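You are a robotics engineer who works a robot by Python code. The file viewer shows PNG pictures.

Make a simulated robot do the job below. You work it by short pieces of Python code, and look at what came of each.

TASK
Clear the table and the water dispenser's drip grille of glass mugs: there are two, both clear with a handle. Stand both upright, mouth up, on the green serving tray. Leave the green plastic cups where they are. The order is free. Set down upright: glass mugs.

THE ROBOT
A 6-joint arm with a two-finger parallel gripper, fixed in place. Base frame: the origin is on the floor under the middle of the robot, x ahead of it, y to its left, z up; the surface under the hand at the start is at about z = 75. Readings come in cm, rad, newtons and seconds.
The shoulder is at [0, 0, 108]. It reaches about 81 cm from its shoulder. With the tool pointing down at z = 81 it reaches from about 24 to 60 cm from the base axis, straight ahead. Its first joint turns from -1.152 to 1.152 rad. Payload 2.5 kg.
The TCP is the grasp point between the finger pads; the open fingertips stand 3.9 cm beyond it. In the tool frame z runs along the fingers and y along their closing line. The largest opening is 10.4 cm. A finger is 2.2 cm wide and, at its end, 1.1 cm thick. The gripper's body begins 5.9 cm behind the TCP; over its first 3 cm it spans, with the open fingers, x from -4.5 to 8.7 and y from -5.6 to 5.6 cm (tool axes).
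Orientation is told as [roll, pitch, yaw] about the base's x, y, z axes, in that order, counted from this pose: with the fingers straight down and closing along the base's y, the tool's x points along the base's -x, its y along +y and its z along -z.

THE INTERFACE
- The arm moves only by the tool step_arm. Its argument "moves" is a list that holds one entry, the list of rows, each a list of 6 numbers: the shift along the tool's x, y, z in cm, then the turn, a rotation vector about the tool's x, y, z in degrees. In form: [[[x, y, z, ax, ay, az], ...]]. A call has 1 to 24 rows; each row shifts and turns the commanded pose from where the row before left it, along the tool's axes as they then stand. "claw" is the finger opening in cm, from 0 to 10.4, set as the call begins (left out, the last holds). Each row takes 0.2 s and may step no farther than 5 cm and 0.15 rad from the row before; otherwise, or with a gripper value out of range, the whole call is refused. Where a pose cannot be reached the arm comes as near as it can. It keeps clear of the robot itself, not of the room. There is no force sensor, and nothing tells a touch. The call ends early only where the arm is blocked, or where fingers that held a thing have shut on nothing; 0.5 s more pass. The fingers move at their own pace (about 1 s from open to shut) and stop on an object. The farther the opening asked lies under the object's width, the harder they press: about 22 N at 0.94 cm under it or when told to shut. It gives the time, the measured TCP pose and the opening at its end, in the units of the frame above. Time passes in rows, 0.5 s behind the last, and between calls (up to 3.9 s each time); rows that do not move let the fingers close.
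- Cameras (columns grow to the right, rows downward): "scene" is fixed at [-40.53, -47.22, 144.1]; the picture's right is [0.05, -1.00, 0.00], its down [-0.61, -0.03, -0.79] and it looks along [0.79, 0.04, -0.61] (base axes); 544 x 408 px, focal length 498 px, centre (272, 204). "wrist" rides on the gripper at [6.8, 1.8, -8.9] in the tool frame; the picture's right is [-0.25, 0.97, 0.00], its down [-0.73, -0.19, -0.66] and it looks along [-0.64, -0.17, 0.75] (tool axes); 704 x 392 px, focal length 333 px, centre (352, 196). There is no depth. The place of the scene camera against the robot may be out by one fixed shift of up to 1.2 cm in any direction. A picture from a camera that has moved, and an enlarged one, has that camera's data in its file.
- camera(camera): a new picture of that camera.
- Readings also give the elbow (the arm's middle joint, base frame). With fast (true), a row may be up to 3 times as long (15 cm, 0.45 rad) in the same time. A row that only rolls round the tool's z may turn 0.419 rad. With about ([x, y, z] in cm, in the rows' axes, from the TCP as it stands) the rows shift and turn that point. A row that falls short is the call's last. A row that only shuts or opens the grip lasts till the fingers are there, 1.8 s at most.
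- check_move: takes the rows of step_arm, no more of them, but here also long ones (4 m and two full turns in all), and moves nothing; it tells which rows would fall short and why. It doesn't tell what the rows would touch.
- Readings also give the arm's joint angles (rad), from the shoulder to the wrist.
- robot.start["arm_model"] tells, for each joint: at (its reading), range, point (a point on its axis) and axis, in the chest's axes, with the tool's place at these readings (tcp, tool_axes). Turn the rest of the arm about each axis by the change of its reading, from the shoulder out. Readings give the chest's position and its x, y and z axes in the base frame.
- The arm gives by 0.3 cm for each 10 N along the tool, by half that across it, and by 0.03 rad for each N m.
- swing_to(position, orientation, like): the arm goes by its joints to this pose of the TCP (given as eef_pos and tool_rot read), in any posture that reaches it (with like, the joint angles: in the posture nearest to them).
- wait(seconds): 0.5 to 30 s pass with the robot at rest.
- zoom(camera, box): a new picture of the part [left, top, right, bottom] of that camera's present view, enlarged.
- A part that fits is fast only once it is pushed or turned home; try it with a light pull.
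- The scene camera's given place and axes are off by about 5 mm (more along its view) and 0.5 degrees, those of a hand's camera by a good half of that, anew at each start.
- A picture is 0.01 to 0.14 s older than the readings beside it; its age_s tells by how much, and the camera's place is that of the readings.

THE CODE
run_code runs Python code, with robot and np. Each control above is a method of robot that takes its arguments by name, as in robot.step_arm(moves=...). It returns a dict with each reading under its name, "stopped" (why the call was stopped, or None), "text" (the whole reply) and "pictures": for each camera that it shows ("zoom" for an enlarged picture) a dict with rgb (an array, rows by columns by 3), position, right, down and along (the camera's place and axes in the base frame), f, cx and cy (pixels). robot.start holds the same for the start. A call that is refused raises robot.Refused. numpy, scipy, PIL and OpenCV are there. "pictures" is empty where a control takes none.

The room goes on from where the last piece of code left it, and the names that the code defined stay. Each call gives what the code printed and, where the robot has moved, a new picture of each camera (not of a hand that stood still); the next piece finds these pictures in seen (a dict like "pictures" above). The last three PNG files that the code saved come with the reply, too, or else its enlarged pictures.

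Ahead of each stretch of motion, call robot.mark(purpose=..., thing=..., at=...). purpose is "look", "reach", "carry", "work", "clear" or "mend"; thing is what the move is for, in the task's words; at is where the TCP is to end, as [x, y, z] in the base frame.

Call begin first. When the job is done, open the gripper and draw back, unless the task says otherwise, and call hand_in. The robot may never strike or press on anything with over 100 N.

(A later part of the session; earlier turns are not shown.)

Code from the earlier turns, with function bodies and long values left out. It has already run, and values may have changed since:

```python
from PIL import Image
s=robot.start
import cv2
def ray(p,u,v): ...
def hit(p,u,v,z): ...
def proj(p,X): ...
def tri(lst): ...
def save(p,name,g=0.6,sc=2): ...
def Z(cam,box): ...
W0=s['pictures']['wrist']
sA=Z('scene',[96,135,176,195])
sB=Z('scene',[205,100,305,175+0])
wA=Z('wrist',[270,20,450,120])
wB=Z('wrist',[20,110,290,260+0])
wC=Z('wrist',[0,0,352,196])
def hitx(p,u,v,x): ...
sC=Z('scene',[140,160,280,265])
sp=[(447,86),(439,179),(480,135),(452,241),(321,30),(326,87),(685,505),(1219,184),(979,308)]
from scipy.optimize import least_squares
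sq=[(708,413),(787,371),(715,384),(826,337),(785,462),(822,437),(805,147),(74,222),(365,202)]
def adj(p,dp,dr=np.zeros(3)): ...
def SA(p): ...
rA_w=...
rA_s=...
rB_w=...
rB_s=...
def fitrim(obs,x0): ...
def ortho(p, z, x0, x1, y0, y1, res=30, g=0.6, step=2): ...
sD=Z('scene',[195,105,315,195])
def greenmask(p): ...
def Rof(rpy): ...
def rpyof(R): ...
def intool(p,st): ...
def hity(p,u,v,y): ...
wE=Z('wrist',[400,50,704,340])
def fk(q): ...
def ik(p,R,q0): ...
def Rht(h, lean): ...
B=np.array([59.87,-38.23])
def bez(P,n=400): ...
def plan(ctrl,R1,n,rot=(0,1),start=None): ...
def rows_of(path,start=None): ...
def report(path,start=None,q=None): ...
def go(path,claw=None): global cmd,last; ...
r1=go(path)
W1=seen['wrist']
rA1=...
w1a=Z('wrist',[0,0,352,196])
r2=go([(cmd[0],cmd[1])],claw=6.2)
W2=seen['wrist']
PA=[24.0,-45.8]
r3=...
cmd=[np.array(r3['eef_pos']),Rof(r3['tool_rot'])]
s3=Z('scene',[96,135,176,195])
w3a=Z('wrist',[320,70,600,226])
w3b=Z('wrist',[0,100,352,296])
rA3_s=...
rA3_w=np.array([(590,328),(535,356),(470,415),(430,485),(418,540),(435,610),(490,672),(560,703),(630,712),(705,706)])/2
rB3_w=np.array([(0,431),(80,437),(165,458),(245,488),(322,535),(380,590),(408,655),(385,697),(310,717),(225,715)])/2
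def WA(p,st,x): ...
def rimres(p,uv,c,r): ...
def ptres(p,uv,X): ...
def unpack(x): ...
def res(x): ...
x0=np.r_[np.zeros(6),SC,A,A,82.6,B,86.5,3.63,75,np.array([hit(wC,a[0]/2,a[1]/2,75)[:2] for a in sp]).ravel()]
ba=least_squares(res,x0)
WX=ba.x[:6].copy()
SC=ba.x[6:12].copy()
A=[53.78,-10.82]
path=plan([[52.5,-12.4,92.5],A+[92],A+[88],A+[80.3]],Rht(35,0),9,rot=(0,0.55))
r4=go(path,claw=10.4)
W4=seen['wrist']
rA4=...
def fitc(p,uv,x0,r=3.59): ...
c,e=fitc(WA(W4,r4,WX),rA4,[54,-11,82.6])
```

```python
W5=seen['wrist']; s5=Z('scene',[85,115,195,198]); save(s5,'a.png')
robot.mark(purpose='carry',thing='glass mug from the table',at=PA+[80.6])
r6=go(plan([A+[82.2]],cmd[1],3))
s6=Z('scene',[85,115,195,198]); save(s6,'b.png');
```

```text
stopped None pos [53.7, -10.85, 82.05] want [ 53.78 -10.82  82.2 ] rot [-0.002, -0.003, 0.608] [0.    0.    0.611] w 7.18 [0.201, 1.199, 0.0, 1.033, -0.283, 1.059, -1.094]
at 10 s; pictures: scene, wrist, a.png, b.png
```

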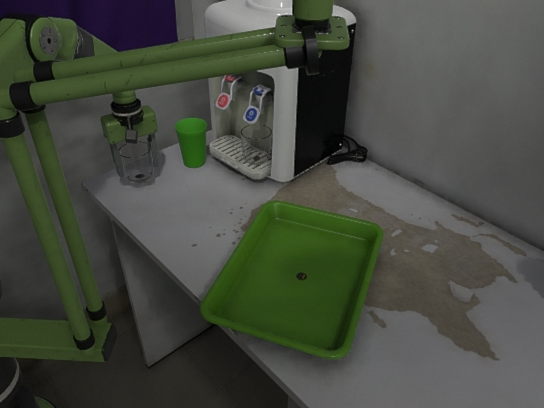

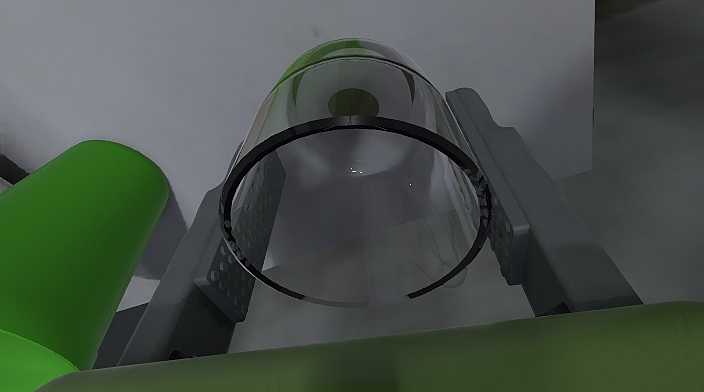

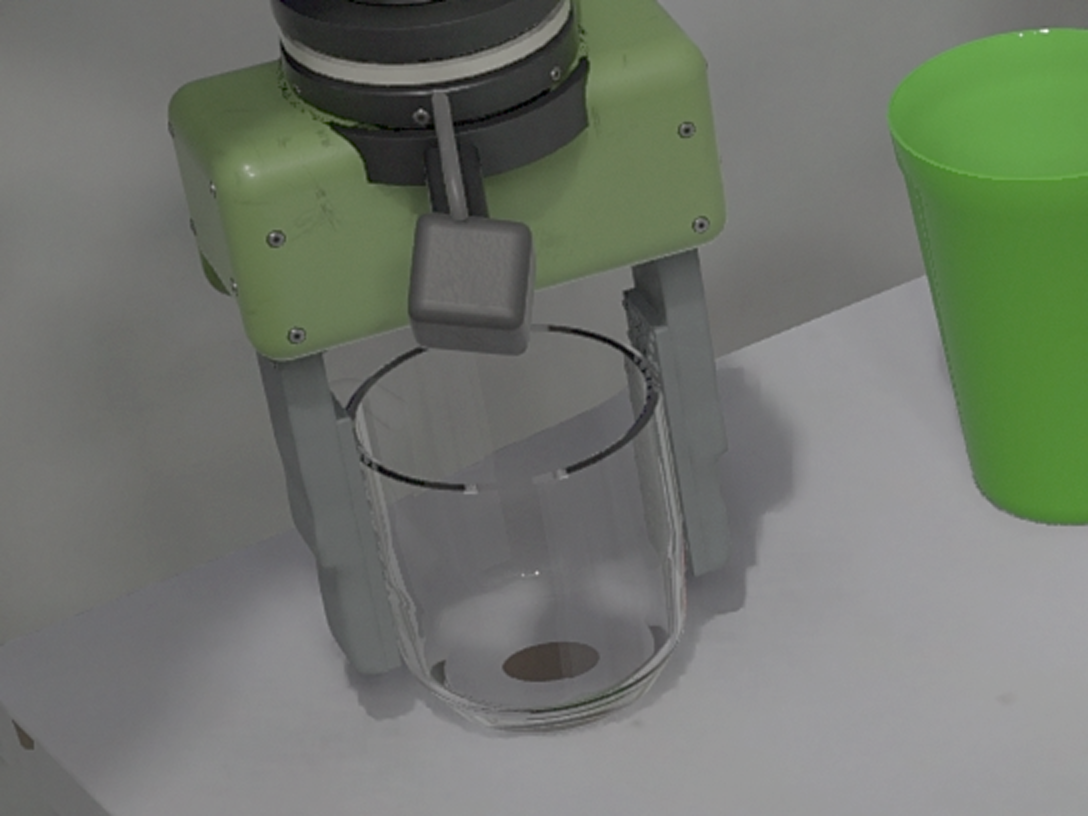

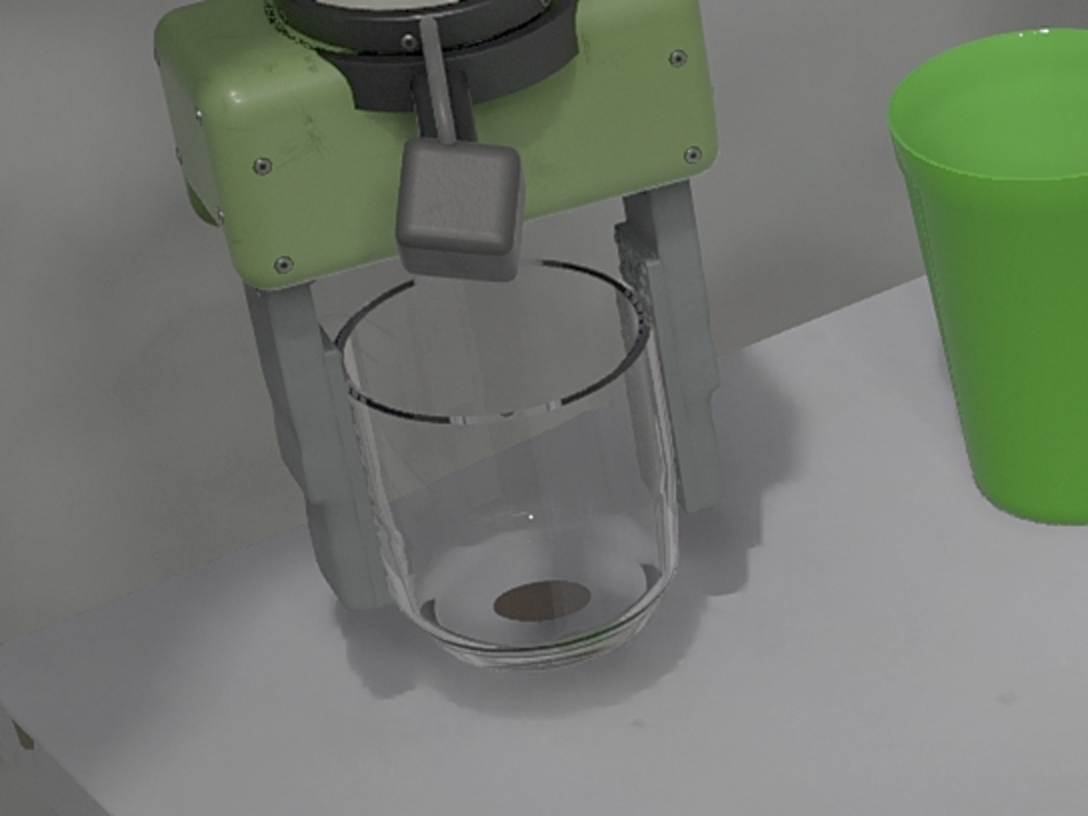

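```python
W6=seen['wrist']
def shift(pa,pb,box):
    l,t,r_,b=box; f=lambda p:cv2.cvtColor(p['rgb'],cv2.COLOR_RGB2GRAY)[t:b,l:r_].astype(np.float32)
    return cv2.phaseCorrelate(f(pa),f(pb),cv2.createHanningWindow((r_-l,b-t),cv2.CV_32F))
print(shift(W5,W6,(260,50,450,160)))
path=plan([[53.5,-11.2,86.5],[44,-22,85],[32,-37,88],PA+[90.5],PA+[82.3]],Rht(20,0),22,rot=(0.1,0.85))
q=report(path)
c=robot.check_move(moves=[rows_of(path)])['text']; print(c)
if c.startswith('every row'):
    r7=go(path)
```

```text
((0.13224887508391703, -0.0854403440902729), 0.7835548026694192)
max step 3.22 max turn 1.29
[ 53.7 -11.   82.8] [ 0.2   1.19  0.    1.03 -0.29  1.08 -1.1 ] 0.0
[ 53.2 -11.5  83.5] [ 0.21  1.16  0.    1.07 -0.29  1.07 -1.11] 0.0
[ 52.3 -12.5  84.2] [ 0.24  1.13  0.    1.12 -0.28  1.05 -1.13] 0.0
[ 51.1 -13.9  84.6] [ 0.27  1.09  0.    1.18 -0.27  1.02 -1.15] 0.0
[ 49.7 -15.6  85. ] [ 0.31  1.06  0.    1.24 -0.26  0.98 -1.16] 0.0
[ 48.1 -17.5  85.4] [ 0.35  1.03  0.    1.3  -0.25  0.95 -1.18] 0.0
[ 46.4 -19.5  85.7] [ 0.4   1.    0.    1.35 -0.24  0.92 -1.2 ] 0.0
[ 44.5 -21.8  86. ] [ 0.46  0.97  0.    1.4  -0.24  0.89 -1.23] 0.0
[ 42.5 -24.1  86.3] [ 0.52  0.95  0.    1.44 -0.23  0.88 -1.26] 0.0
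[ 40.5 -26.5  86.6] [ 0.58  0.93  0.    1.47 -0.23  0.86 -1.3 ] 0.0
[ 38.4 -29.   86.8] [ 0.65  0.92  0.    1.48 -0.23  0.86 -1.35] 0.0
[ 36.3 -31.4  87.1] [ 0.72  0.91  0.    1.48 -0.23  0.86 -1.39] 0.0
[ 34.3 -33.8  87.3] [ 0.78  0.91  0.    1.48 -0.23  0.87 -1.44] 0.0
[ 32.3 -36.2  87.5] [ 0.84  0.92  0.    1.46 -0.23  0.89 -1.48] 0.0
[ 30.4 -38.4  87.5] [ 0.9   0.93  0.    1.43 -0.24  0.91 -1.53] 0.0
[ 28.6 -40.5  87.4] [ 0.96  0.95  0.    1.4  -0.25  0.93 -1.57] 0.0
[ 27.  -42.4  87. ] [ 1.    0.97  0.    1.36 -0.25  0.95 -1.61] 0.0
[ 25.6 -44.   86.4] [ 1.04  1.    0.    1.32 -0.26  0.96 -1.65] 0.0
[ 24.6 -45.1  85.2] [ 1.07  1.04  0.    1.28 -0.25  0.96 -1.68] 0.0
[ 24.2 -45.6  83.9] [ 1.09  1.07  0.    1.26 -0.25  0.94 -1.68] 0.0
[ 24.  -45.8  82.9] [ 1.09  1.1   0.    1.25 -0.24  0.93 -1.68] 0.0
[ 24.  -45.8  82.3] [ 1.09  1.11  0.    1.25 -0.24  0.92 -1.68] 0.0
every row is in reach
stopped None pos [23.78, -45.8, 82.22] want [ 24.  -45.8  82.3] rot [-0.005, -0.001, 0.345] [0.    0.    0.349] w 7.18 [1.091, 1.103, 0.0, 1.264, -0.236, 0.897, -1.672]
at 15 s; pictures: scene, wrist
```

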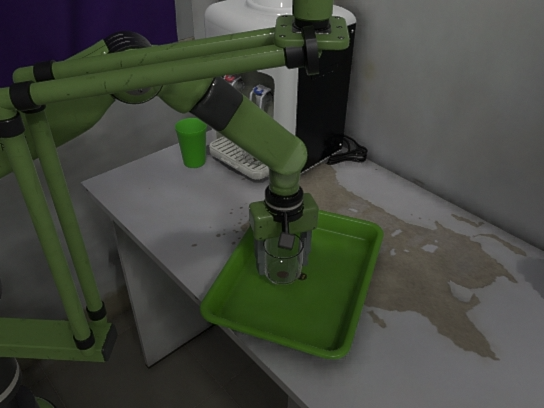

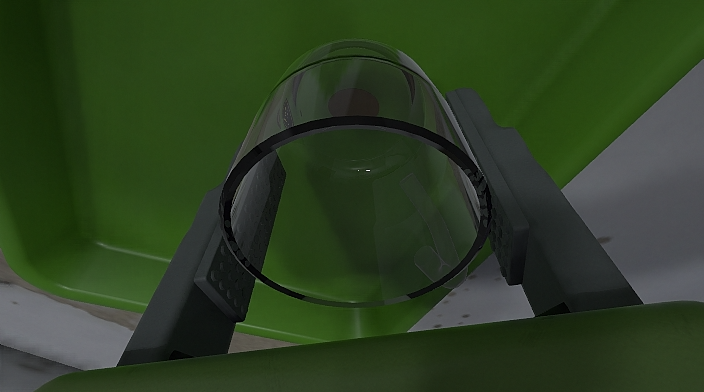

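```python
W7=seen['wrist']; print(shift(W6,W7,(260,50,450,160)))
s7=Z('scene',[235,215,335,290]); 
r8=go(plan([PA+[80.4]],cmd[1],5))
s8=Z('scene',[235,220,335,295]); save(s8,'a.png');
```

```text
((0.16930215862628017, 1.1466509399941245), 0.33830894223517843)
stopped None pos [23.92, -45.81, 80.52] want [ 24.  -45.8  80.4] rot [-0.003, 0.001, 0.345] [0.    0.    0.349] w 7.18 [1.089, 1.141, 0.0, 1.251, -0.227, 0.869, -1.663]
at 16 s; pictures: scene, wrist, a.png
```

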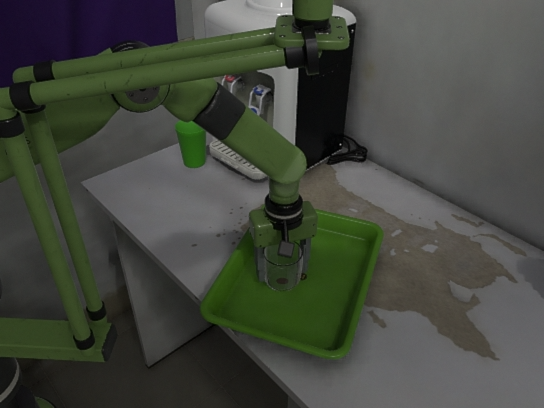

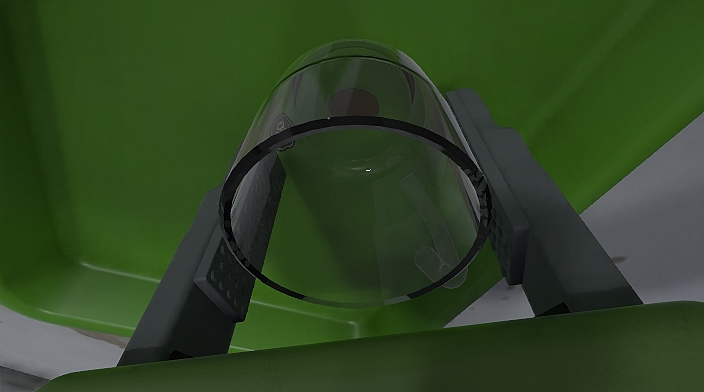

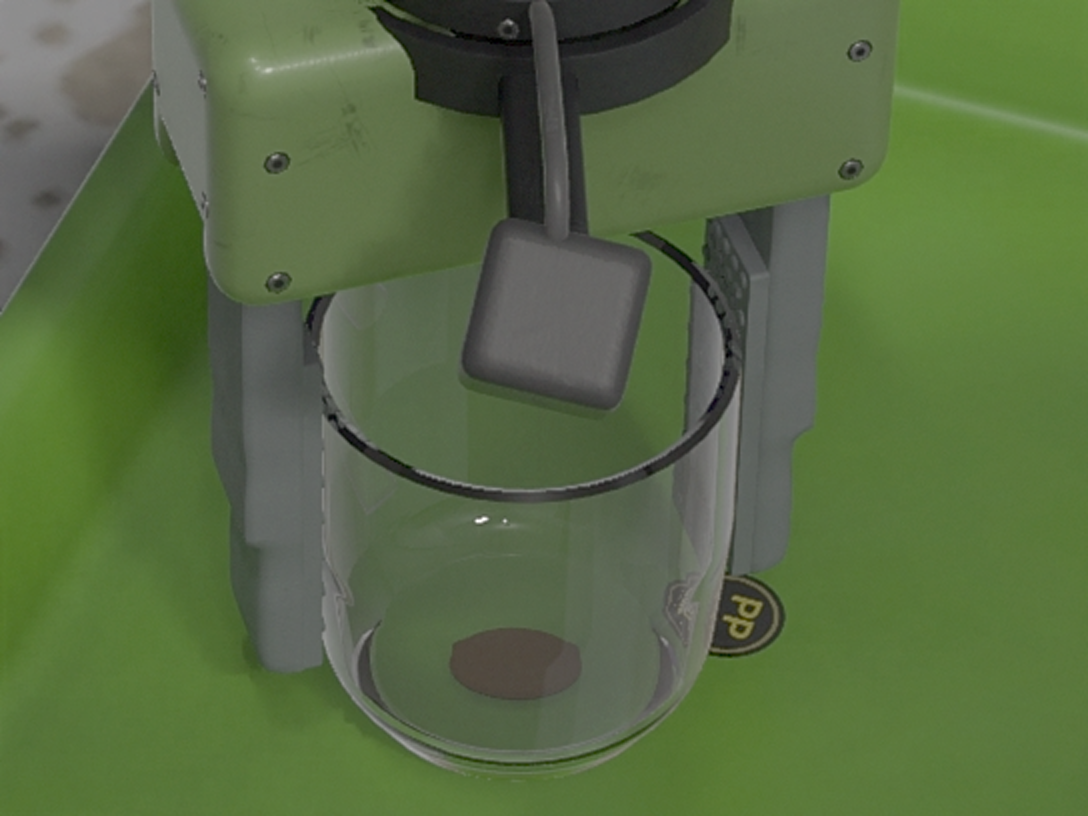

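```python
W8=seen['wrist']; print(shift(W7,W8,(260,50,450,160)))
B=np.array([59.875,-37.97])
Image.fromarray(ortho(WA(w3b,r3,WX),79.1,48,76,-52,-20)).save('a.png')
w3=WA(w3b,r3,WX); w0=WA(wB,s,WX)
# grille slot front ends
P=np.array([hit(w3,u/2,v/2,79.1)[:2] for u,v in [(452,184),(531,231),(606,279),(677,322),(744,364),(808,403)]])
d=P[-1]-P[0]; hd=np.degrees(np.arctan2(d[1],d[0]))-90; print('heading',hd)
nn=np.array([np.cos(np.radians(hd)),np.sin(np.radians(hd))]); ll=np.array([-nn[1],nn[0]])
def NL(X): return np.r_[(X[:2]-B)@nn,(X[:2]-B)@ll,X[2:]].round(2)
print('slot z',tri([(w3,606/2,279/2),(w0,793/2,208/2)]))
for uv in [(527,490),(640,548),(750,606),(160,245)]: print('back edge',NL(hit(w3,uv[0]/2,uv[1]/2,79.1)))
def vline(obs):
    Am=[];b=[]
    for p,uv in obs:
        o,d=ray(p,uv[0]/2,uv[1]/2); n=np.array([-d[1],d[0]]);n/=np.linalg.norm(n); Am.append(n);b.append(n@o[:2])
    x=np.linalg.lstsq(np.array(Am),np.array(b),rcond=None)[0]; return x,(np.array(Am)@x-b).round(2)
x,e=vline([(w3,(235,96)),(w3,(0,243)),(w0,(503,175)),(w0,(0,632)),(SA(sB),(718,790)),(SA(sB),(742,300))]); print('pillar',x,NL(x),e)
for uv in [(265,72),(130,18),(70,4),(30,8),(0,27)]: print('pillar foot',NL(hit(w3,uv[0]/2,uv[1]/2,76)))
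for uv in [(645,650),(700,675),(760,694),(820,697),(870,680),(895,660),(1087,548)]: print('foot s',NL(hit(SA(sD),uv[0]/2,uv[1]/2,76)))
print('cold',NL(tri([(SA(sB),505/2,143/2),(w0,398/2,598/2)])[0]))
for a,b in [((463,243),(452,496)),((420,205),(533,530)),((520,257),(350,490)),((481,72),(457,676)),((598,122),(283,622))]:
    X,e=tri([(SA(sB),a[0]/2,a[1]/2),(w0,b[0]/2,b[1]/2)]); print('lever',NL(X),np.round(e,2))
print('cup',NL(np.array([63.76,-22.0])))
```

```text
((0.016591346959515363, -0.010167001819887389), 0.901796005666256)
heading -41.65700442902349
slot z (array([ 58.62814569, -33.85402193,  79.25683012]), [np.float64(0.026345163833699732), np.float64(0.02634516383371977)])
back edge [ 3.81  3.98 79.1 ]
back edge [ 3.79  6.75 79.1 ]
back edge [ 3.83  9.72 79.1 ]
back edge [ 2.24 -4.09 79.1 ]
pillar [ 56.43882805 -41.76562603] [-0.04 -5.12] [-0.31  0.06 -0.19  0.41 -0.17  0.24]
pillar foot [-0.18 -4.79 76.  ]
pillar foot [ 0.52 -7.03 76.  ]
pillar foot [ 1.06 -7.92 76.  ]
pillar foot [ 1.75 -8.43 76.  ]
pillar foot [ 2.68 -8.71 76.  ]
foot s [-0.35 -3.56 76.  ]
foot s [-0.14 -5.39 76.  ]
foot s [ 0.37 -7.09 76.  ]
foot s [ 1.39 -8.28 76.  ]
foot s [ 2.88 -8.67 76.  ]
foot s [ 4.02 -8.5  76.  ]
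foot s [11.68 -8.52 76.  ]
cold [-1.490e+00 -6.000e-02  9.199e+01]
lever [-2.700e+00 -4.000e-02  9.014e+01] [0.02 0.02]
lever [-2.5   1.52 90.28] [0.04 0.04]
lever [-2.56 -1.66 90.49] [0.11 0.11]
lever [-0.73  1.44 92.8 ] [0.05 0.05]
lever [-0.52 -1.76 92.66] [0.06 0.06]
cup [-7.71 14.51]
at 16 s; pictures: a.png
```

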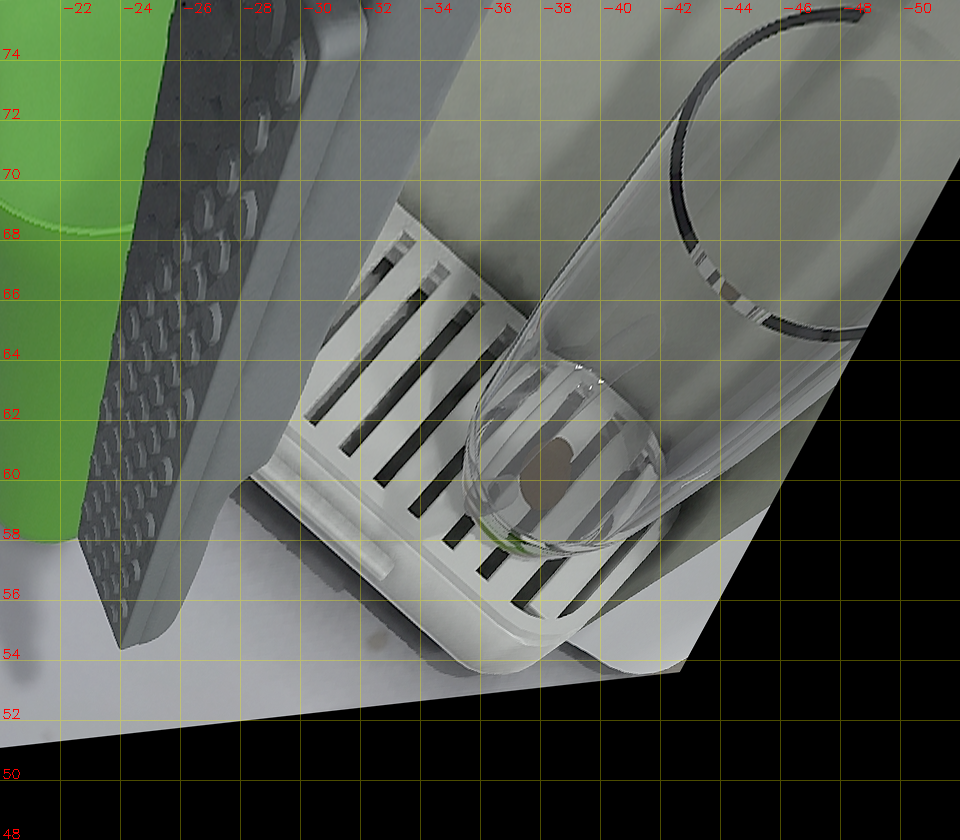

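```python
# pillar edge as a 3D line
def plane(p,a,b):
    o,d1=ray(p,a[0]/2,a[1]/2);_,d2=ray(p,b[0]/2,b[1]/2);n=np.cross(d1,d2);n/=np.linalg.norm(n);return n,n@o
pl=[plane(w3,(235,96),(0,243)),plane(w0,(503,175),(0,632)),plane(SA(sB),(718,790),(742,300))]
for z in (79,83,87):
    x=np.linalg.lstsq(np.array([n[:2] for n,c in pl]),np.array([c-n[2]*z for n,c in pl]),rcond=None)[0]; print('pillar',z,NL(x),[round(n@np.r_[x,z]-c,2) for n,c in pl])
for uv in [(163,88),(215,105),(118,50)]: print('hot',NL(hit(SA(sB),uv[0]/2,uv[1]/2,90.2)))
T=intool(WA(W0,s,WX),s); print('body edge',hit(T,352,340,-5.9),hit(T,600,310,-5.9))
T=intool(SA(s8),r8); print('body side',hity(T,160/2,155/2,5.5),hity(T,222/2,290/2,5.5))
Rz180=np.diag([-1.,-1,1])
def Rup(h,tilt): return Rht(h,90-tilt)@Rz180
HB=-63.5; TL=28
RB=Rup(HB,TL); fw=np.array([np.cos(np.radians(HB)),np.sin(np.radians(HB)),0])
tip=np.r_[B,82.7]+fw*(1.3-1.1*np.sin(np.radians(TL))); GB=tip-3.1*RB[:,2]
PRE=GB-6*fw+[0,0,2.0]
print(GB,PRE)
up=[np.array(PA+[80.4]),cmd[1]]
path=plan([PA+[97],[27,-42,97],[42,-24,94],PRE-6*fw+[-2,0,3],PRE],RB,24,rot=(0.17,0.93),start=up)
q=report(path,start=up)
print(ik(GB,RB,q))
Rp=Rup(-95,TL); print(ik(np.array([33,-52,80.5]),Rp,q))
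print(robot.check_move(moves=[rows_of(path)])['text'])
```

```text
pillar 79 [-0.06 -4.95] [np.float64(0.0), np.float64(-0.0), np.float64(-0.0)]
pillar 83 [-0.07 -5.16] [np.float64(-0.05), np.float64(0.05), np.float64(0.01)]
pillar 87 [-0.07 -5.38] [np.float64(-0.11), np.float64(0.1), np.float64(0.02)]
hot [-2.71  9.42 90.2 ]
hot [-2.43  8.05 90.2 ]
hot [-2.24 11.48 90.2 ]
body edge [ 1.87570361  0.34089496 -5.9       ] [ 1.8916141   3.97120938 -5.9       ]
body side [-2.82651543  5.5        -5.60873276] [ 1.06430795  5.5        -6.10039393]
[ 59.00332747 -36.22169538  84.15536184] [ 56.32614059 -30.85208921  86.15536184]
max step 3.0 max turn 8.61
[ 24.  -45.8  80.9] [ 1.09  1.14  0.    1.24 -0.23  0.89 -1.67] 0.0
[ 24.  -45.8  81.9] [ 1.09  1.12  0.    1.25 -0.24  0.91 -1.68] 0.0
[ 24.  -45.7  83.2] [ 1.09  1.09  0.    1.26 -0.25  0.93 -1.68] 0.0
[ 24.1 -45.6  84.8] [ 1.09  1.05  0.    1.27 -0.26  0.96 -1.69] 0.0
[ 24.3 -45.4  86.8] [ 1.08  1.01  0.    1.28 -0.27  1.   -1.7 ] 0.0
[ 24.7 -44.9  88.9] [ 1.07  0.96  0.    1.29 -0.28  1.04 -1.7 ] 0.0
[ 25.5 -44.   91. ] [ 1.02  0.89  0.    1.37 -0.34  0.98 -1.67] 0.0
[ 26.8 -42.5  92.7] [ 0.96  0.81  0.    1.46 -0.42  0.9  -1.62] 0.0
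[ 28.6 -40.7  93.8] [ 0.88  0.76  0.    1.55 -0.52  0.82 -1.53] 0.0
[ 30.6 -38.7  94.2] [ 0.79  0.73  0.    1.62 -0.65  0.75 -1.41] 0.0
[ 32.8 -36.7  94.3] [ 0.7   0.71  0.    1.68 -0.83  0.7  -1.25] 0.0
[ 35.1 -34.8  94.1] [ 0.61  0.72  0.    1.72 -1.03  0.68 -1.09] 0.0
[ 37.5 -33.   93.7] [ 0.52  0.74  0.    1.75 -1.24  0.69 -0.95] 0.0
[ 39.9 -31.4  93.1] [ 0.44  0.78  0.    1.75 -1.43  0.72 -0.84] 0.0
[ 42.3 -30.   92.4] [ 0.37  0.82  0.    1.74 -1.59  0.77 -0.77] 0.0
[ 44.8 -28.9  91.6] [ 0.32  0.88  0.    1.71 -1.74  0.81 -0.74] 0.0
[ 47.1 -28.2  90.7] [ 0.28  0.94  0.    1.66 -1.86  0.86 -0.74] 0.0
[ 49.4 -27.9  89.8] [ 0.26  1.    0.    1.61 -1.97  0.89 -0.75] 0.0
[ 51.4 -28.   88.9] [ 0.26  1.06  0.    1.55 -2.07  0.91 -0.78] 0.0
[ 53.1 -28.5  88. ] [ 0.26  1.12  0.    1.49 -2.16  0.92 -0.8 ] 0.0
[ 54.4 -29.2  87.3] [ 0.27  1.16  0.    1.43 -2.18  0.91 -0.83] 0.0
[ 55.4 -29.9  86.7] [ 0.28  1.2   0.    1.35 -2.15  0.89 -0.87] 0.0
[ 56.  -30.5  86.4] [ 0.29  1.23  0.    1.3  -2.13  0.88 -0.9 ] 0.0
[ 56.3 -30.9  86.2] [ 0.29  1.24  0.    1.27 -2.12  0.87 -0.91] 0.0
(array([ 0.37250469,  1.412764  ,  0.        ,  0.91687449, -1.94853608,
        0.751561  , -1.13577086]), np.float64(2.0467092274276675e-14))
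(array([ 0.77334241,  1.35124492,  0.        ,  1.2831412 , -2.18931898,
        0.95692674, -0.79358651]), np.float64(2.1831528816220318e-14))
every row is in reach
at 16 s; pictures: scene, wrist
```

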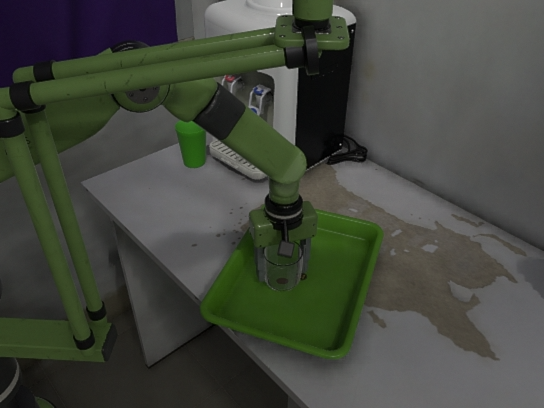

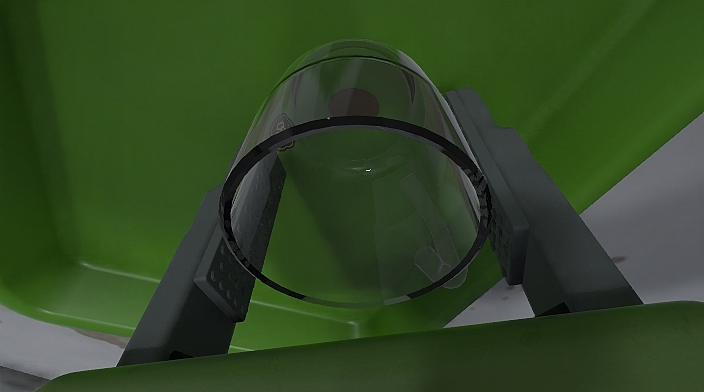

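```python
def boxpts(x,y,z,st=0.4):
    g=np.meshgrid(*[np.linspace(a,b,max(2,int(abs(b-a)/st)+1)) for a,b in (x,y,z)]); return np.stack([a.ravel() for a in g],1)
def grip_pts(w):
    tz=np.interp(w,[6.2,7.2,8.5,10.4],[2.65,2.78,3.1,3.9]); P=[]
    for sg in(-1,1):
        P+=[boxpts((-1.1,1.1),(sg*w/2,sg*(w/2+1.1)),(tz-3,tz),0.2),boxpts((-1.3,1.3),(sg*w/2,sg*(w/2+1.7)),(-5.9,tz-2.7))]
    P+=[boxpts((-4.5,2.2),(-5.6,5.6),(-13,-5.9),0.7),boxpts((4.5,9.8),(0,4),(-12.5,-7.5),0.7),boxpts((-4,4),(-4,4),(-25,-13),1)]
    return np.concatenate(P)
def dbox(Q,lo,hi): 
    d=np.maximum(np.array(lo)-Q,Q-np.array(hi)); return (np.linalg.norm(np.maximum(d,0),axis=1)+np.minimum(d.max(1),0)).min()
def dcyl(P,c,r,z0,z1):
    d=np.stack([np.hypot(*(P[:,:2]-c).T)-r,np.maximum(z0-P[:,2],P[:,2]-z1)],1); return (np.linalg.norm(np.maximum(d,0),axis=1)+np.minimum(d.max(1),0)).min()
tu=np.array([np.cos(np.radians(-16.5)),np.sin(np.radians(-16.5))]); tv=np.array([-tu[1],tu[0]]); TC=np.array([25.2,-49.3])
def clear(p,R,w,extra=None,skip=()):
    P=grip_pts(w)
    if extra is not None: P=np.r_[P,extra]
    P=P@R.T+p; Q=np.c_[(P[:,:2]-B)@nn,(P[:,:2]-B)@ll,P[:,2]]; Tq=np.c_[(P[:,:2]-TC)@tu,(P[:,:2]-TC)@tv,P[:,2]]
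    hb=np.array([np.cos(np.radians(127)),np.sin(np.radians(127))]); Hq=np.c_[(P[:,:2]-B)@hb,(P[:,:2]-B)@[-hb[1],hb[0]],P[:,2]]
    d=dict(pillar=dbox(Q,[-.07,-8.7,75],[25,-4.95,115]),back=dbox(Q,[3.85,-8,75],[25,18,115]),top=dbox(Q,[-1.2,-8,99],[25,18,150]),
      cold=min(dbox(Q,[-2.8,-1.9,90],[0,1.9,92]),dbox(Q,[-1.8,-1.9,92],[2,1.9,99])),hot=min(dbox(Q,[-2.8,7.5,90],[0,11.5,92]),dbox(Q,[-1.8,7.5,92],[2,11.5,99])),
      grille=dbox(Q,[-5.6,-4.3,75],[3.8,13.8,79.1]),cup=dcyl(P,np.array([63.76,-22.05]),3.9,75,85.6),
      A=min(dcyl(P,np.array(PA),3.65,75,83.1),dcyl(P,np.array(PA)+[2.8,4.1],1.4,75,82)),B=min(dcyl(P,B,3.62,79,86.7),dbox(Hq,[3,-.5,80.5],[6.3,.5,85.7])),
      rim=min(dbox(Tq,[-17.5,10.3,75],[17.5,13,78.6]),dbox(Tq,[15,-13,75],[17.5,13,78.6]),dbox(Tq,[-17.5,-13,75],[17.5,-10.3,78.6])))
    return {k:round(float(v),2) for k,v in d.items() if k not in skip and v<3.5}
robot.mark(purpose='clear',thing='glass mug from the table',at=PA+[88.5])
r9=go([(cmd[0],cmd[1])]+plan([PA+[88.5]],cmd[1],5),claw=9.6)
PRE=GB-6.5*fw+[0,0,2.0]
path=plan([[25,-44.5,94],[40,-25,93],PRE-7*fw+[-2,0,3],PRE],RB,22,rot=(0.0,0.97))
q=report(path)
for p,R in path: print(clear(p,R,8.5))
for t in np.linspace(0,1,5): print(clear(PRE+(GB-PRE)*t,RB,8.4))
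```

```text
stopped None pos [23.88, -45.81, 88.54] want [ 24.  -45.8  88.5] rot [-0.003, 0.001, 0.345] [0.    0.    0.349] w 9.56 [1.089, 0.976, 0.0, 1.279, -0.278, 1.035, -1.714]
max step 2.7 max turn 7.35
[ 24.1 -45.6  89. ] [ 1.08  0.97  0.    1.28 -0.29  1.04 -1.72] 0.0
[ 24.5 -45.2  89.6] [ 1.06  0.94  0.    1.32 -0.31  1.01 -1.71] 0.0
[ 25.1 -44.4  90.3] [ 1.03  0.9   0.    1.37 -0.34  0.96 -1.68] 0.0
[ 26.1 -43.2  90.9] [ 0.99  0.86  0.    1.43 -0.38  0.9  -1.63] 0.0
[ 27.3 -41.9  91.4] [ 0.94  0.83  0.    1.5  -0.43  0.83 -1.57] 0.0
[ 28.7 -40.3  91.7] [ 0.87  0.79  0.    1.57 -0.52  0.76 -1.48] 0.0
[ 30.2 -38.7  91.9] [ 0.8   0.77  0.    1.63 -0.63  0.7  -1.37] 0.0
[ 32. -37.  92.] [ 0.73  0.76  0.    1.68 -0.78  0.66 -1.23] 0.0
[ 33.9 -35.2  92. ] [ 0.65  0.75  0.    1.72 -0.95  0.64 -1.09] 0.0
[ 35.9 -33.5  91.9] [ 0.57  0.76  0.    1.74 -1.13  0.65 -0.96] 0.0
[ 38.1 -31.9  91.7] [ 0.49  0.78  0.    1.75 -1.3   0.68 -0.85] 0.0
[ 40.3 -30.5  91.4] [ 0.42  0.82  0.    1.74 -1.45  0.72 -0.78] 0.0
[ 42.6 -29.2  90.9] [ 0.36  0.86  0.    1.72 -1.57  0.77 -0.74] 0.0
[ 44.9 -28.2  90.4] [ 0.31  0.91  0.    1.68 -1.68  0.81 -0.74] 0.0
[ 47.2 -27.6  89.8] [ 0.27  0.96  0.    1.63 -1.78  0.85 -0.75] 0.0
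[ 49.4 -27.3  89.1] [ 0.25  1.02  0.    1.58 -1.87  0.88 -0.77] 0.0
[ 51.4 -27.5  88.4] [ 0.24  1.07  0.    1.51 -1.95  0.9  -0.8 ] 0.0
[ 53.  -28.   87.7] [ 0.25  1.12  0.    1.45 -2.02  0.91 -0.83] 0.0
[ 54.3 -28.7  87.1] [ 0.26  1.16  0.    1.4  -2.09  0.9  -0.85] 0.0
[ 55.2 -29.5  86.7] [ 0.27  1.2   0.    1.36 -2.15  0.9  -0.86] 0.0
[ 55.8 -30.1  86.3] [ 0.28  1.22  0.    1.32 -2.14  0.89 -0.88] 0.0
[ 56.1 -30.4  86.2] [ 0.28  1.23  0.    1.29 -2.13  0.88 -0.9 ] 0.0
{'A': 2.79}
{'A': 3.43}
{}
{}
{}
{}
{}
{}
{}
{}
{}
{}
{}
{}
{}
{}
{}
{'cup': 2.69}
{'cup': 1.81}
{'cup': 1.33, 'B': 3.05}
{'cup': 1.13, 'B': 2.72}
{'hot': 3.48, 'cup': 1.07, 'B': 2.61}
{'hot': 3.49, 'cup': 1.11, 'B': 2.56}
{'hot': 3.16, 'cup': 1.18, 'B': 1.91}
{'hot': 2.84, 'cup': 1.08, 'B': 1.02}
{'pillar': 2.12, 'back': 2.2, 'cold': 3.4, 'hot': 2.4, 'grille': 3.14, 'cup': 1.08, 'B': 0.59}
{'pillar': 0.5, 'back': 0.69, 'cold': 1.89, 'hot': 1.39, 'grille': 2.64, 'cup': 1.08, 'B': 0.58}
at 18 s; pictures: scene, wrist
```

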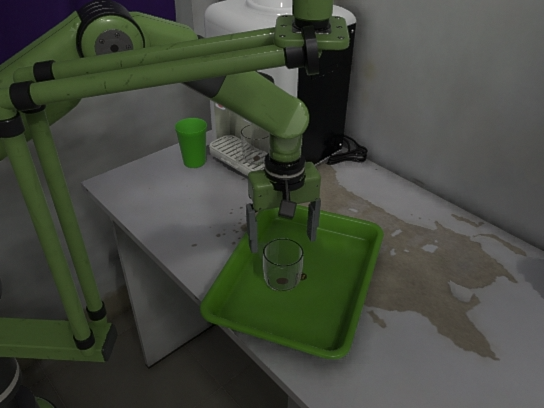

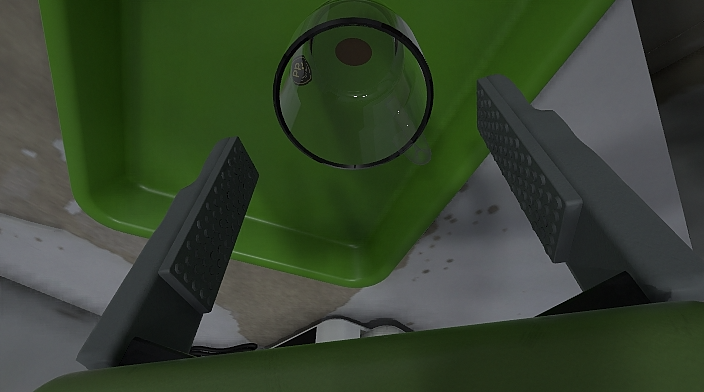

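```python
W9=seen['wrist']
PRE=GB-5.5*fw+[0,0,2.3]
path=plan([[25,-44.5,94],[40,-25,93],PRE-8*fw+[-2,0,3.5],PRE],RB,22,rot=(0.0,0.95))
for p,R in path[-7:]: print(clear(p,R,8.5))
c=robot.check_move(moves=[rows_of(path)])['text']; print(c)
if c.startswith('every row'):
    robot.mark(purpose='reach',thing='glass mug on the drip grille',at=[float(v) for v in GB.round(1)])
    r10=go(path,claw=8.4)
    s10=Z('scene',[160,75,310,187]); save(s10,'a.png')
    w10=Z('wrist',[150,0,580,240]); save(w10,'b.png')
```

```text
{}
{}
{'cup': 2.75}
{'hot': 3.46, 'cup': 2.02}
{'hot': 3.11, 'cup': 1.68, 'B': 2.94}
{'hot': 2.82, 'cup': 1.56, 'B': 2.62}
{'hot': 2.74, 'cup': 1.47, 'B': 2.36}
every row is in reach
stopped None pos [56.63, -31.31, 86.46] want [ 56.55 -31.3   86.46] rot [0.0, 1.088, 2.031] [0.    1.082 2.033] w 8.41 [0.297, 1.241, 0.0, 1.257, -2.11, 0.864, -0.929]
at 23 s; pictures: scene, wrist, a.png, b.png
```

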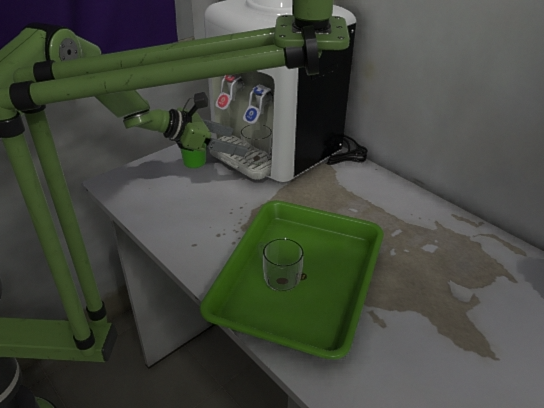

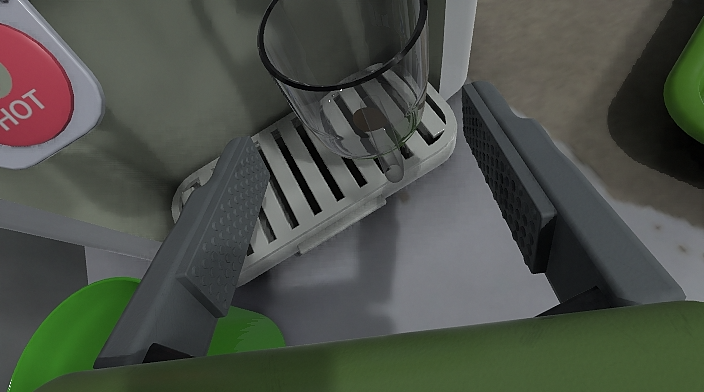

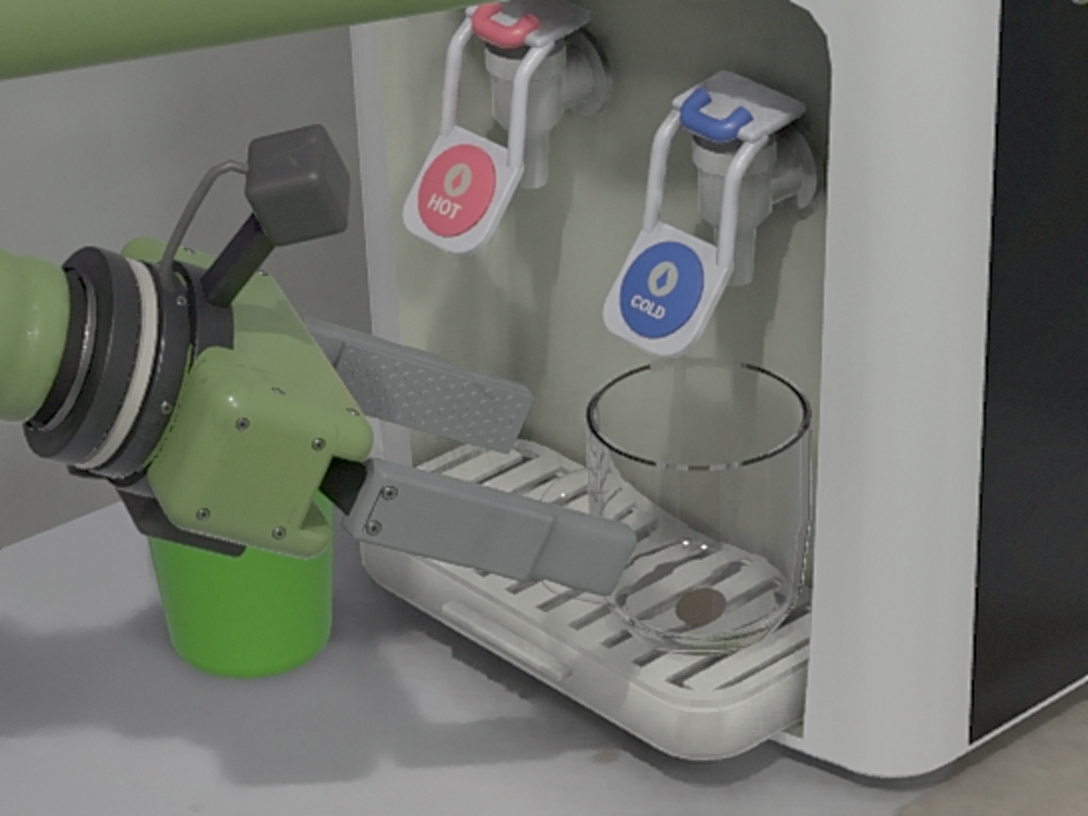

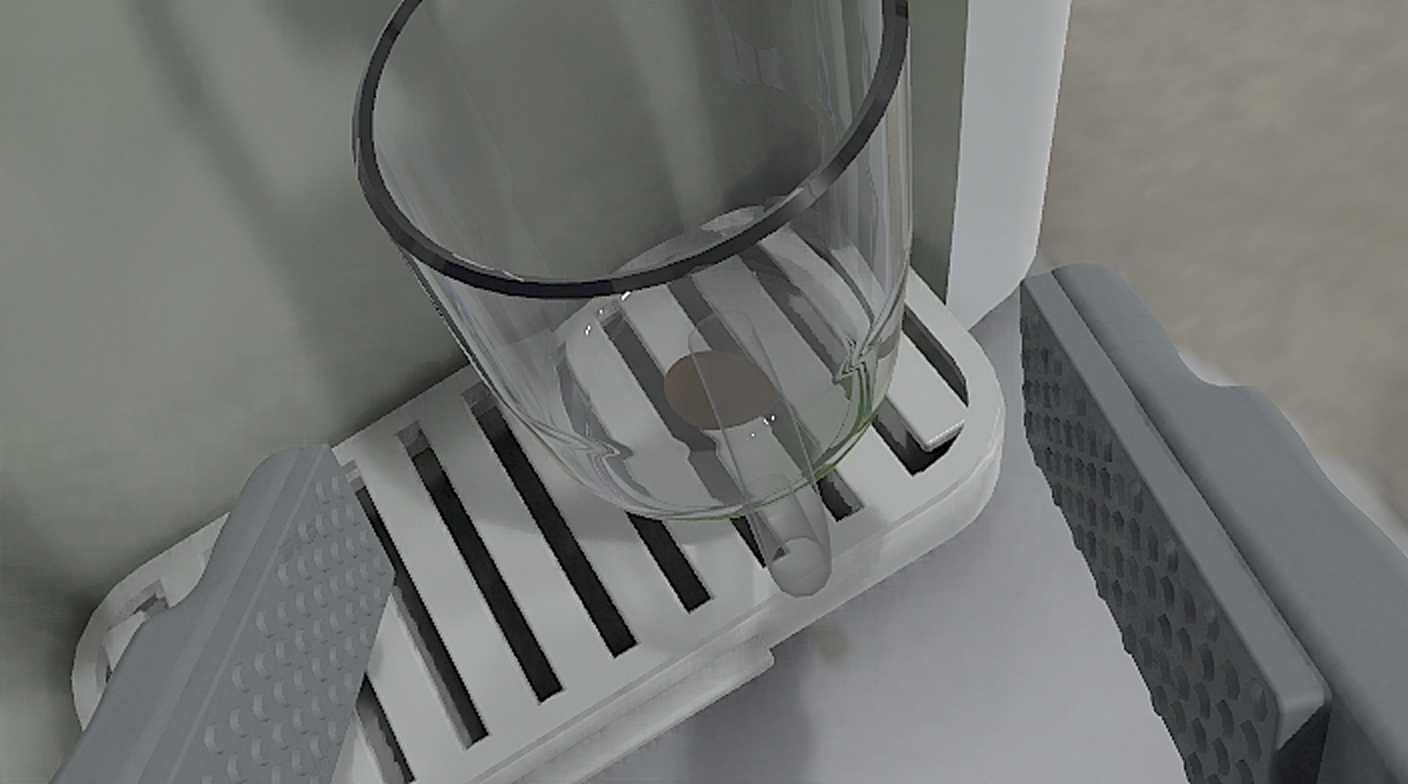

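```python
W10=seen['wrist']; p10=WA(w10,r10,WX)
rB10=np.array([(401,0),(368,60),(353,130),(362,190),(395,242),(460,281),(550,299),(650,287),(740,252),(815,200),(875,130),(903,60),(908,5)])/2
print('rim',fitc(p10,rB10,[60,-38,86.6]))
print('rim all',fitrim([(p10,rB10),(w3,rB3_w),(w0,rB_w),(SA(sB),rB_s)],[60,-38,86.6,3.6]))
pl2=pl+[plane(p10,(947,300),(968,0))]
for z in (79,83,86):
    x=np.linalg.lstsq(np.array([n[:2] for n,c in pl2]),np.array([c-n[2]*z for n,c in pl2]),rcond=None)[0]; print('pillar',z,NL(x),[round(float(n@np.r_[x,z]-c),2) for n,c in pl2])
for uv in [(467,366),(335,447),(225,514)]: print('back',NL(hit(p10,uv[0]/2,uv[1]/2,79.15)))
print('hot',[NL(hit(WA(W10,r10,WX),u,v,90.2)) for u,v in [(104,105),(95,128),(60,150),(20,168)]])
T=intool(p10,r10)
for uv,y in [((1021,281),4.2),((330,446),-4.2),((393,572),-4.2)]:
    print(hity(T,uv[0]/2,uv[1]/2,y).round(2),hitx(T,uv[0]/2,uv[1]/2,1.05).round(2))
T=intool(SA(s10),r10)
for uv,y in [((532,393),-4.2),((510,452),-4.2),((636,532),4.8),((610,597),5.2)]: print('scene tip',hity(T,uv[0]/2,uv[1]/2,y).round(2))
print('cup',[ (hit(WA(W10,r10,WX),u,v,85.5)[:2]-[63.76,-22.05]).round(2) for u,v in [(130,279),(80,290),(35,335),(10,385)]])
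```

```text
rim (array([ 59.78, -38.09,  86.54]), np.float64(0.03))
rim all (array([ 59.77, -37.95,  86.72,   3.59]), np.float64(0.19))
pillar 79 [-0.16 -4.99] [0.07, 0.08, -0.04, -0.14]
pillar 83 [-0.13 -5.19] [-0.01, 0.1, -0.01, -0.09]
pillar 86 [-0.11 -5.34] [-0.07, 0.11, 0.01, -0.05]
back [ 3.47  3.74 79.15]
back [ 3.48  6.86 79.15]
back [ 3.5   9.47 79.15]
hot [array([-2.27,  7.81, 90.2 ]), array([-2.89,  8.24, 90.2 ]), array([-2.9,  9.4, 90.2]), array([-2.66, 10.71, 90.2 ])]
[1.13 4.2  2.93] [1.05 4.24 3.09]
[ 0.91 -4.2   3.35] [ 1.05 -4.07  3.08]
[-1.07 -4.2   3.25] [ 1.05 -2.65  0.1 ]
scene tip [ 1.17 -4.2   3.07]
scene tip [-1.   -4.2   3.25]
scene tip [1.06 4.8  3.31]
scene tip [-1.08  5.2   3.24]
cup [array([ 0.62, -3.65]), array([ 2.64, -2.55]), array([ 3.59, -0.45]), array([3.46, 1.35])]
at 23 s; pictures: none, as the robot has not moved
```

```python
B2=np.array([59.81,-38.02])
tip=np.r_[B2,82.7]+fw*(1.27-1.1*np.sin(np.radians(TL))); GB=tip-3.12*RB[:,2]
path=plan([GB],RB,8)
print(clear(GB,RB,8.4))
r11=go(path)
s11=Z('scene',[190,95,310,185]); save(s11,'a.png')
w11=Z('wrist',[150,0,580,240]); save(w11,'b.png');
```

```text
{'pillar': 0.54, 'back': 0.75, 'cold': 1.95, 'hot': 1.42, 'grille': 2.65, 'cup': 1.16, 'B': 0.5}
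stopped None pos [58.84, -36.14, 83.96] want [ 58.92 -36.23  84.16] rot [0.0, 1.087, 2.031] [-0.     1.082  2.033] w 8.41 [0.37, 1.408, 0.0, 0.932, -1.965, 0.761, -1.119]
at 25 s; pictures: scene, wrist, a.png, b.png
```

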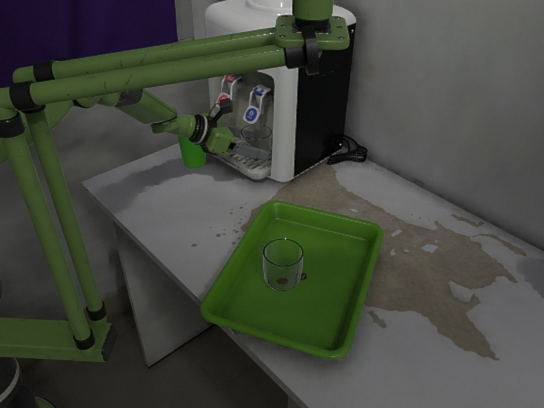

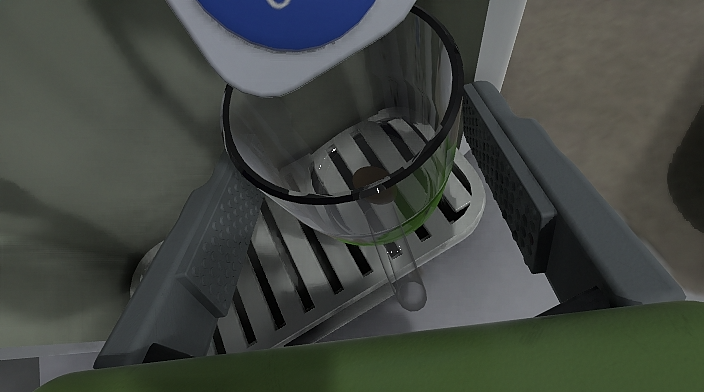

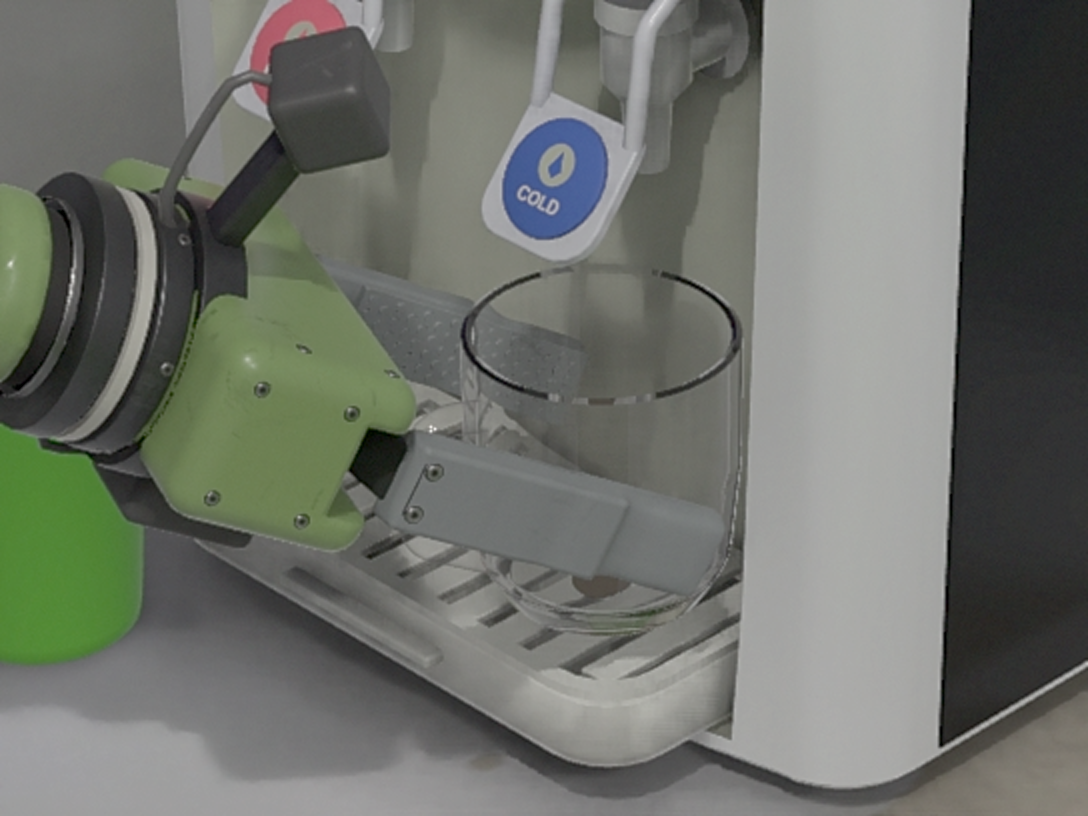

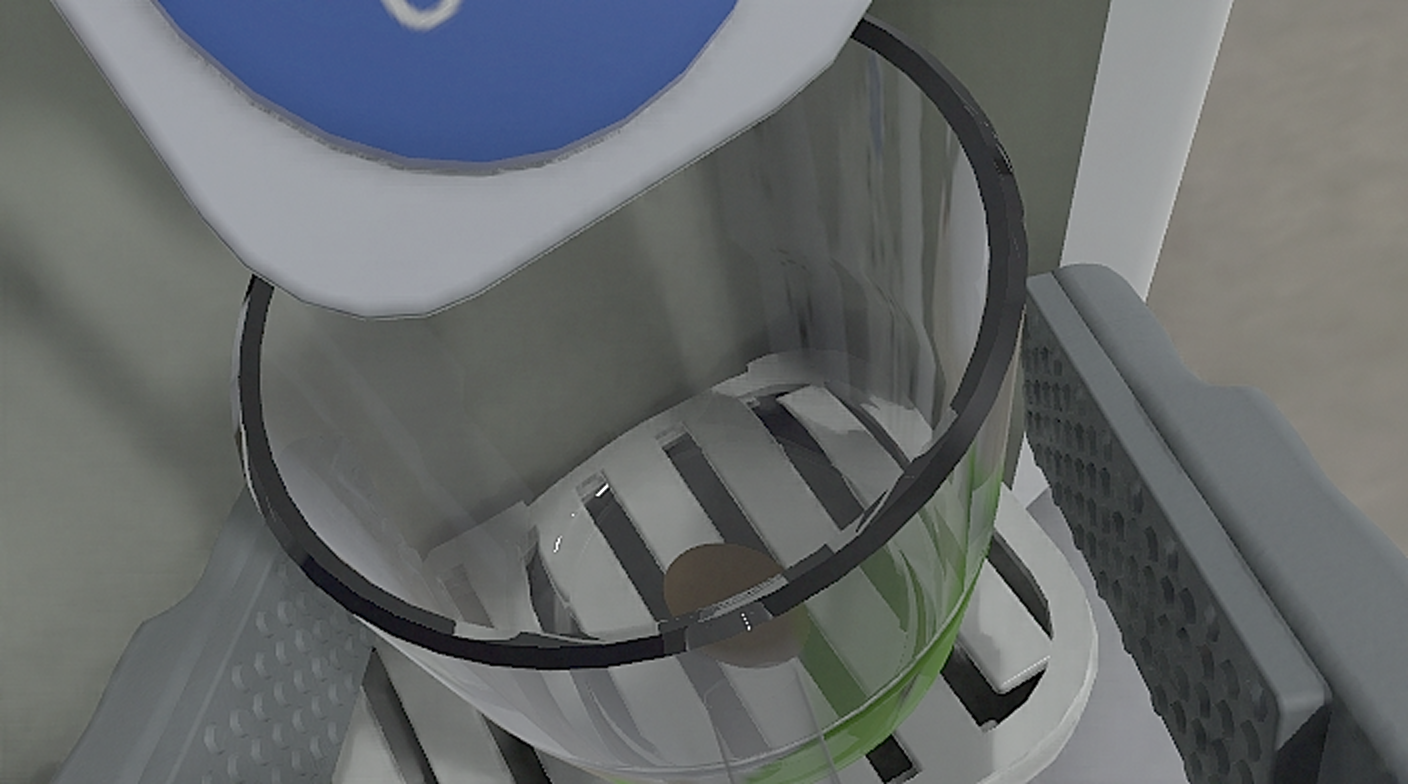

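```python
W11=seen['wrist']; p11=WA(w11,r11,WX)
rB11=np.array([(250,277),(234,370),(248,470),(300,566),(390,632),(520,667),(660,658),(770,619),(870,552),(960,455),(1015,335),(1026,240),(1003,145),(945,66),(868,15)])/2
c,e=fitc(p11,rB11,[60,-38,86.6]); print(c,e)
R=Rof(r11['tool_rot']); P=np.array(r11['eef_pos']); lf=np.array([-fw[1],fw[0],0])
for tz in (3.15,2.8):
    X=P+R@[1.1,0.08,tz]; print('overshoot',((X-c)@fw).round(2),'lateral',((X-c)@lf).round(2),X[2])
print(clear(P,R,8.4))
pl3=[plane(p10,(947,300),(968,0)),plane(p11,(1061,262),(1110,0)),pl[0],pl[1]]
for z in (83,):
    x=np.linalg.lstsq(np.array([n[:2] for n,c_ in pl3]),np.array([c_-n[2]*z for n,c_ in pl3]),rcond=None)[0]; print('pillar',z,NL(x),[round(float(n@np.r_[x,z]-c_),2) for n,c_ in pl3])
```

```text
[ 59.92 -38.13  86.49] 0.02
overshoot 1.04 lateral -0.17 83.46855805596745
overshoot 0.73 lateral -0.17 83.63135816282363
{'pillar': 0.66, 'back': 0.86, 'cold': 2.12, 'hot': 1.67, 'grille': 2.46, 'cup': 1.17, 'B': 0.47}
pillar 83 [-0.13 -5.17] [-0.1, 0.04, -0.03, 0.09]
at 25 s; pictures: none, as the robot has not moved
```

```python
GB2=GB+0.25*fw+0.1*lf+[0,0,0.15]
r12=go([(GB2,RB)])
r13=go([(GB2,RB)],claw=0)
W13=robot.camera(camera='wrist')['pictures']['wrist']; save(W13,'c.png',sc=1)
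if 7.0<r13['width']<7.35:
    robot.mark(purpose='carry',thing='glass mug from the drip grille',at=[33.5,-52.5,80.4])
    n3=np.r_[nn,0]
    r14=go(plan([GB2+[0,0,0.6],GB2+[0,0,0.7]-0.5*n3],RB,3))
    s14=Z('scene',[190,95,310,185]); save(s14,'a.png')
```

```text
stopped None pos [59.04, -36.5, 84.43] want [ 59.12 -36.41  84.31] rot [0.0, 1.088, 2.031] [-0.     1.082  2.033] w 8.41 [0.374, 1.412, 0.0, 0.913, -1.948, 0.756, -1.141]
stopped None pos [59.0, -36.37, 84.4] want [ 59.12 -36.41  84.31] rot [0.0, 1.088, 2.031] [-0.     1.082  2.033] w 7.17 [0.372, 1.41, 0.0, 0.916, -1.951, 0.756, -1.136]
stopped None pos [58.71, -36.07, 85.09] want [ 58.74 -36.08  85.01] rot [0.002, 1.087, 2.033] [0.    1.082 2.033] w 7.17 [0.37, 1.377, 0.0, 0.969, -1.974, 0.763, -1.11]
at 28 s; pictures: scene, wrist, c.png, a.png
```

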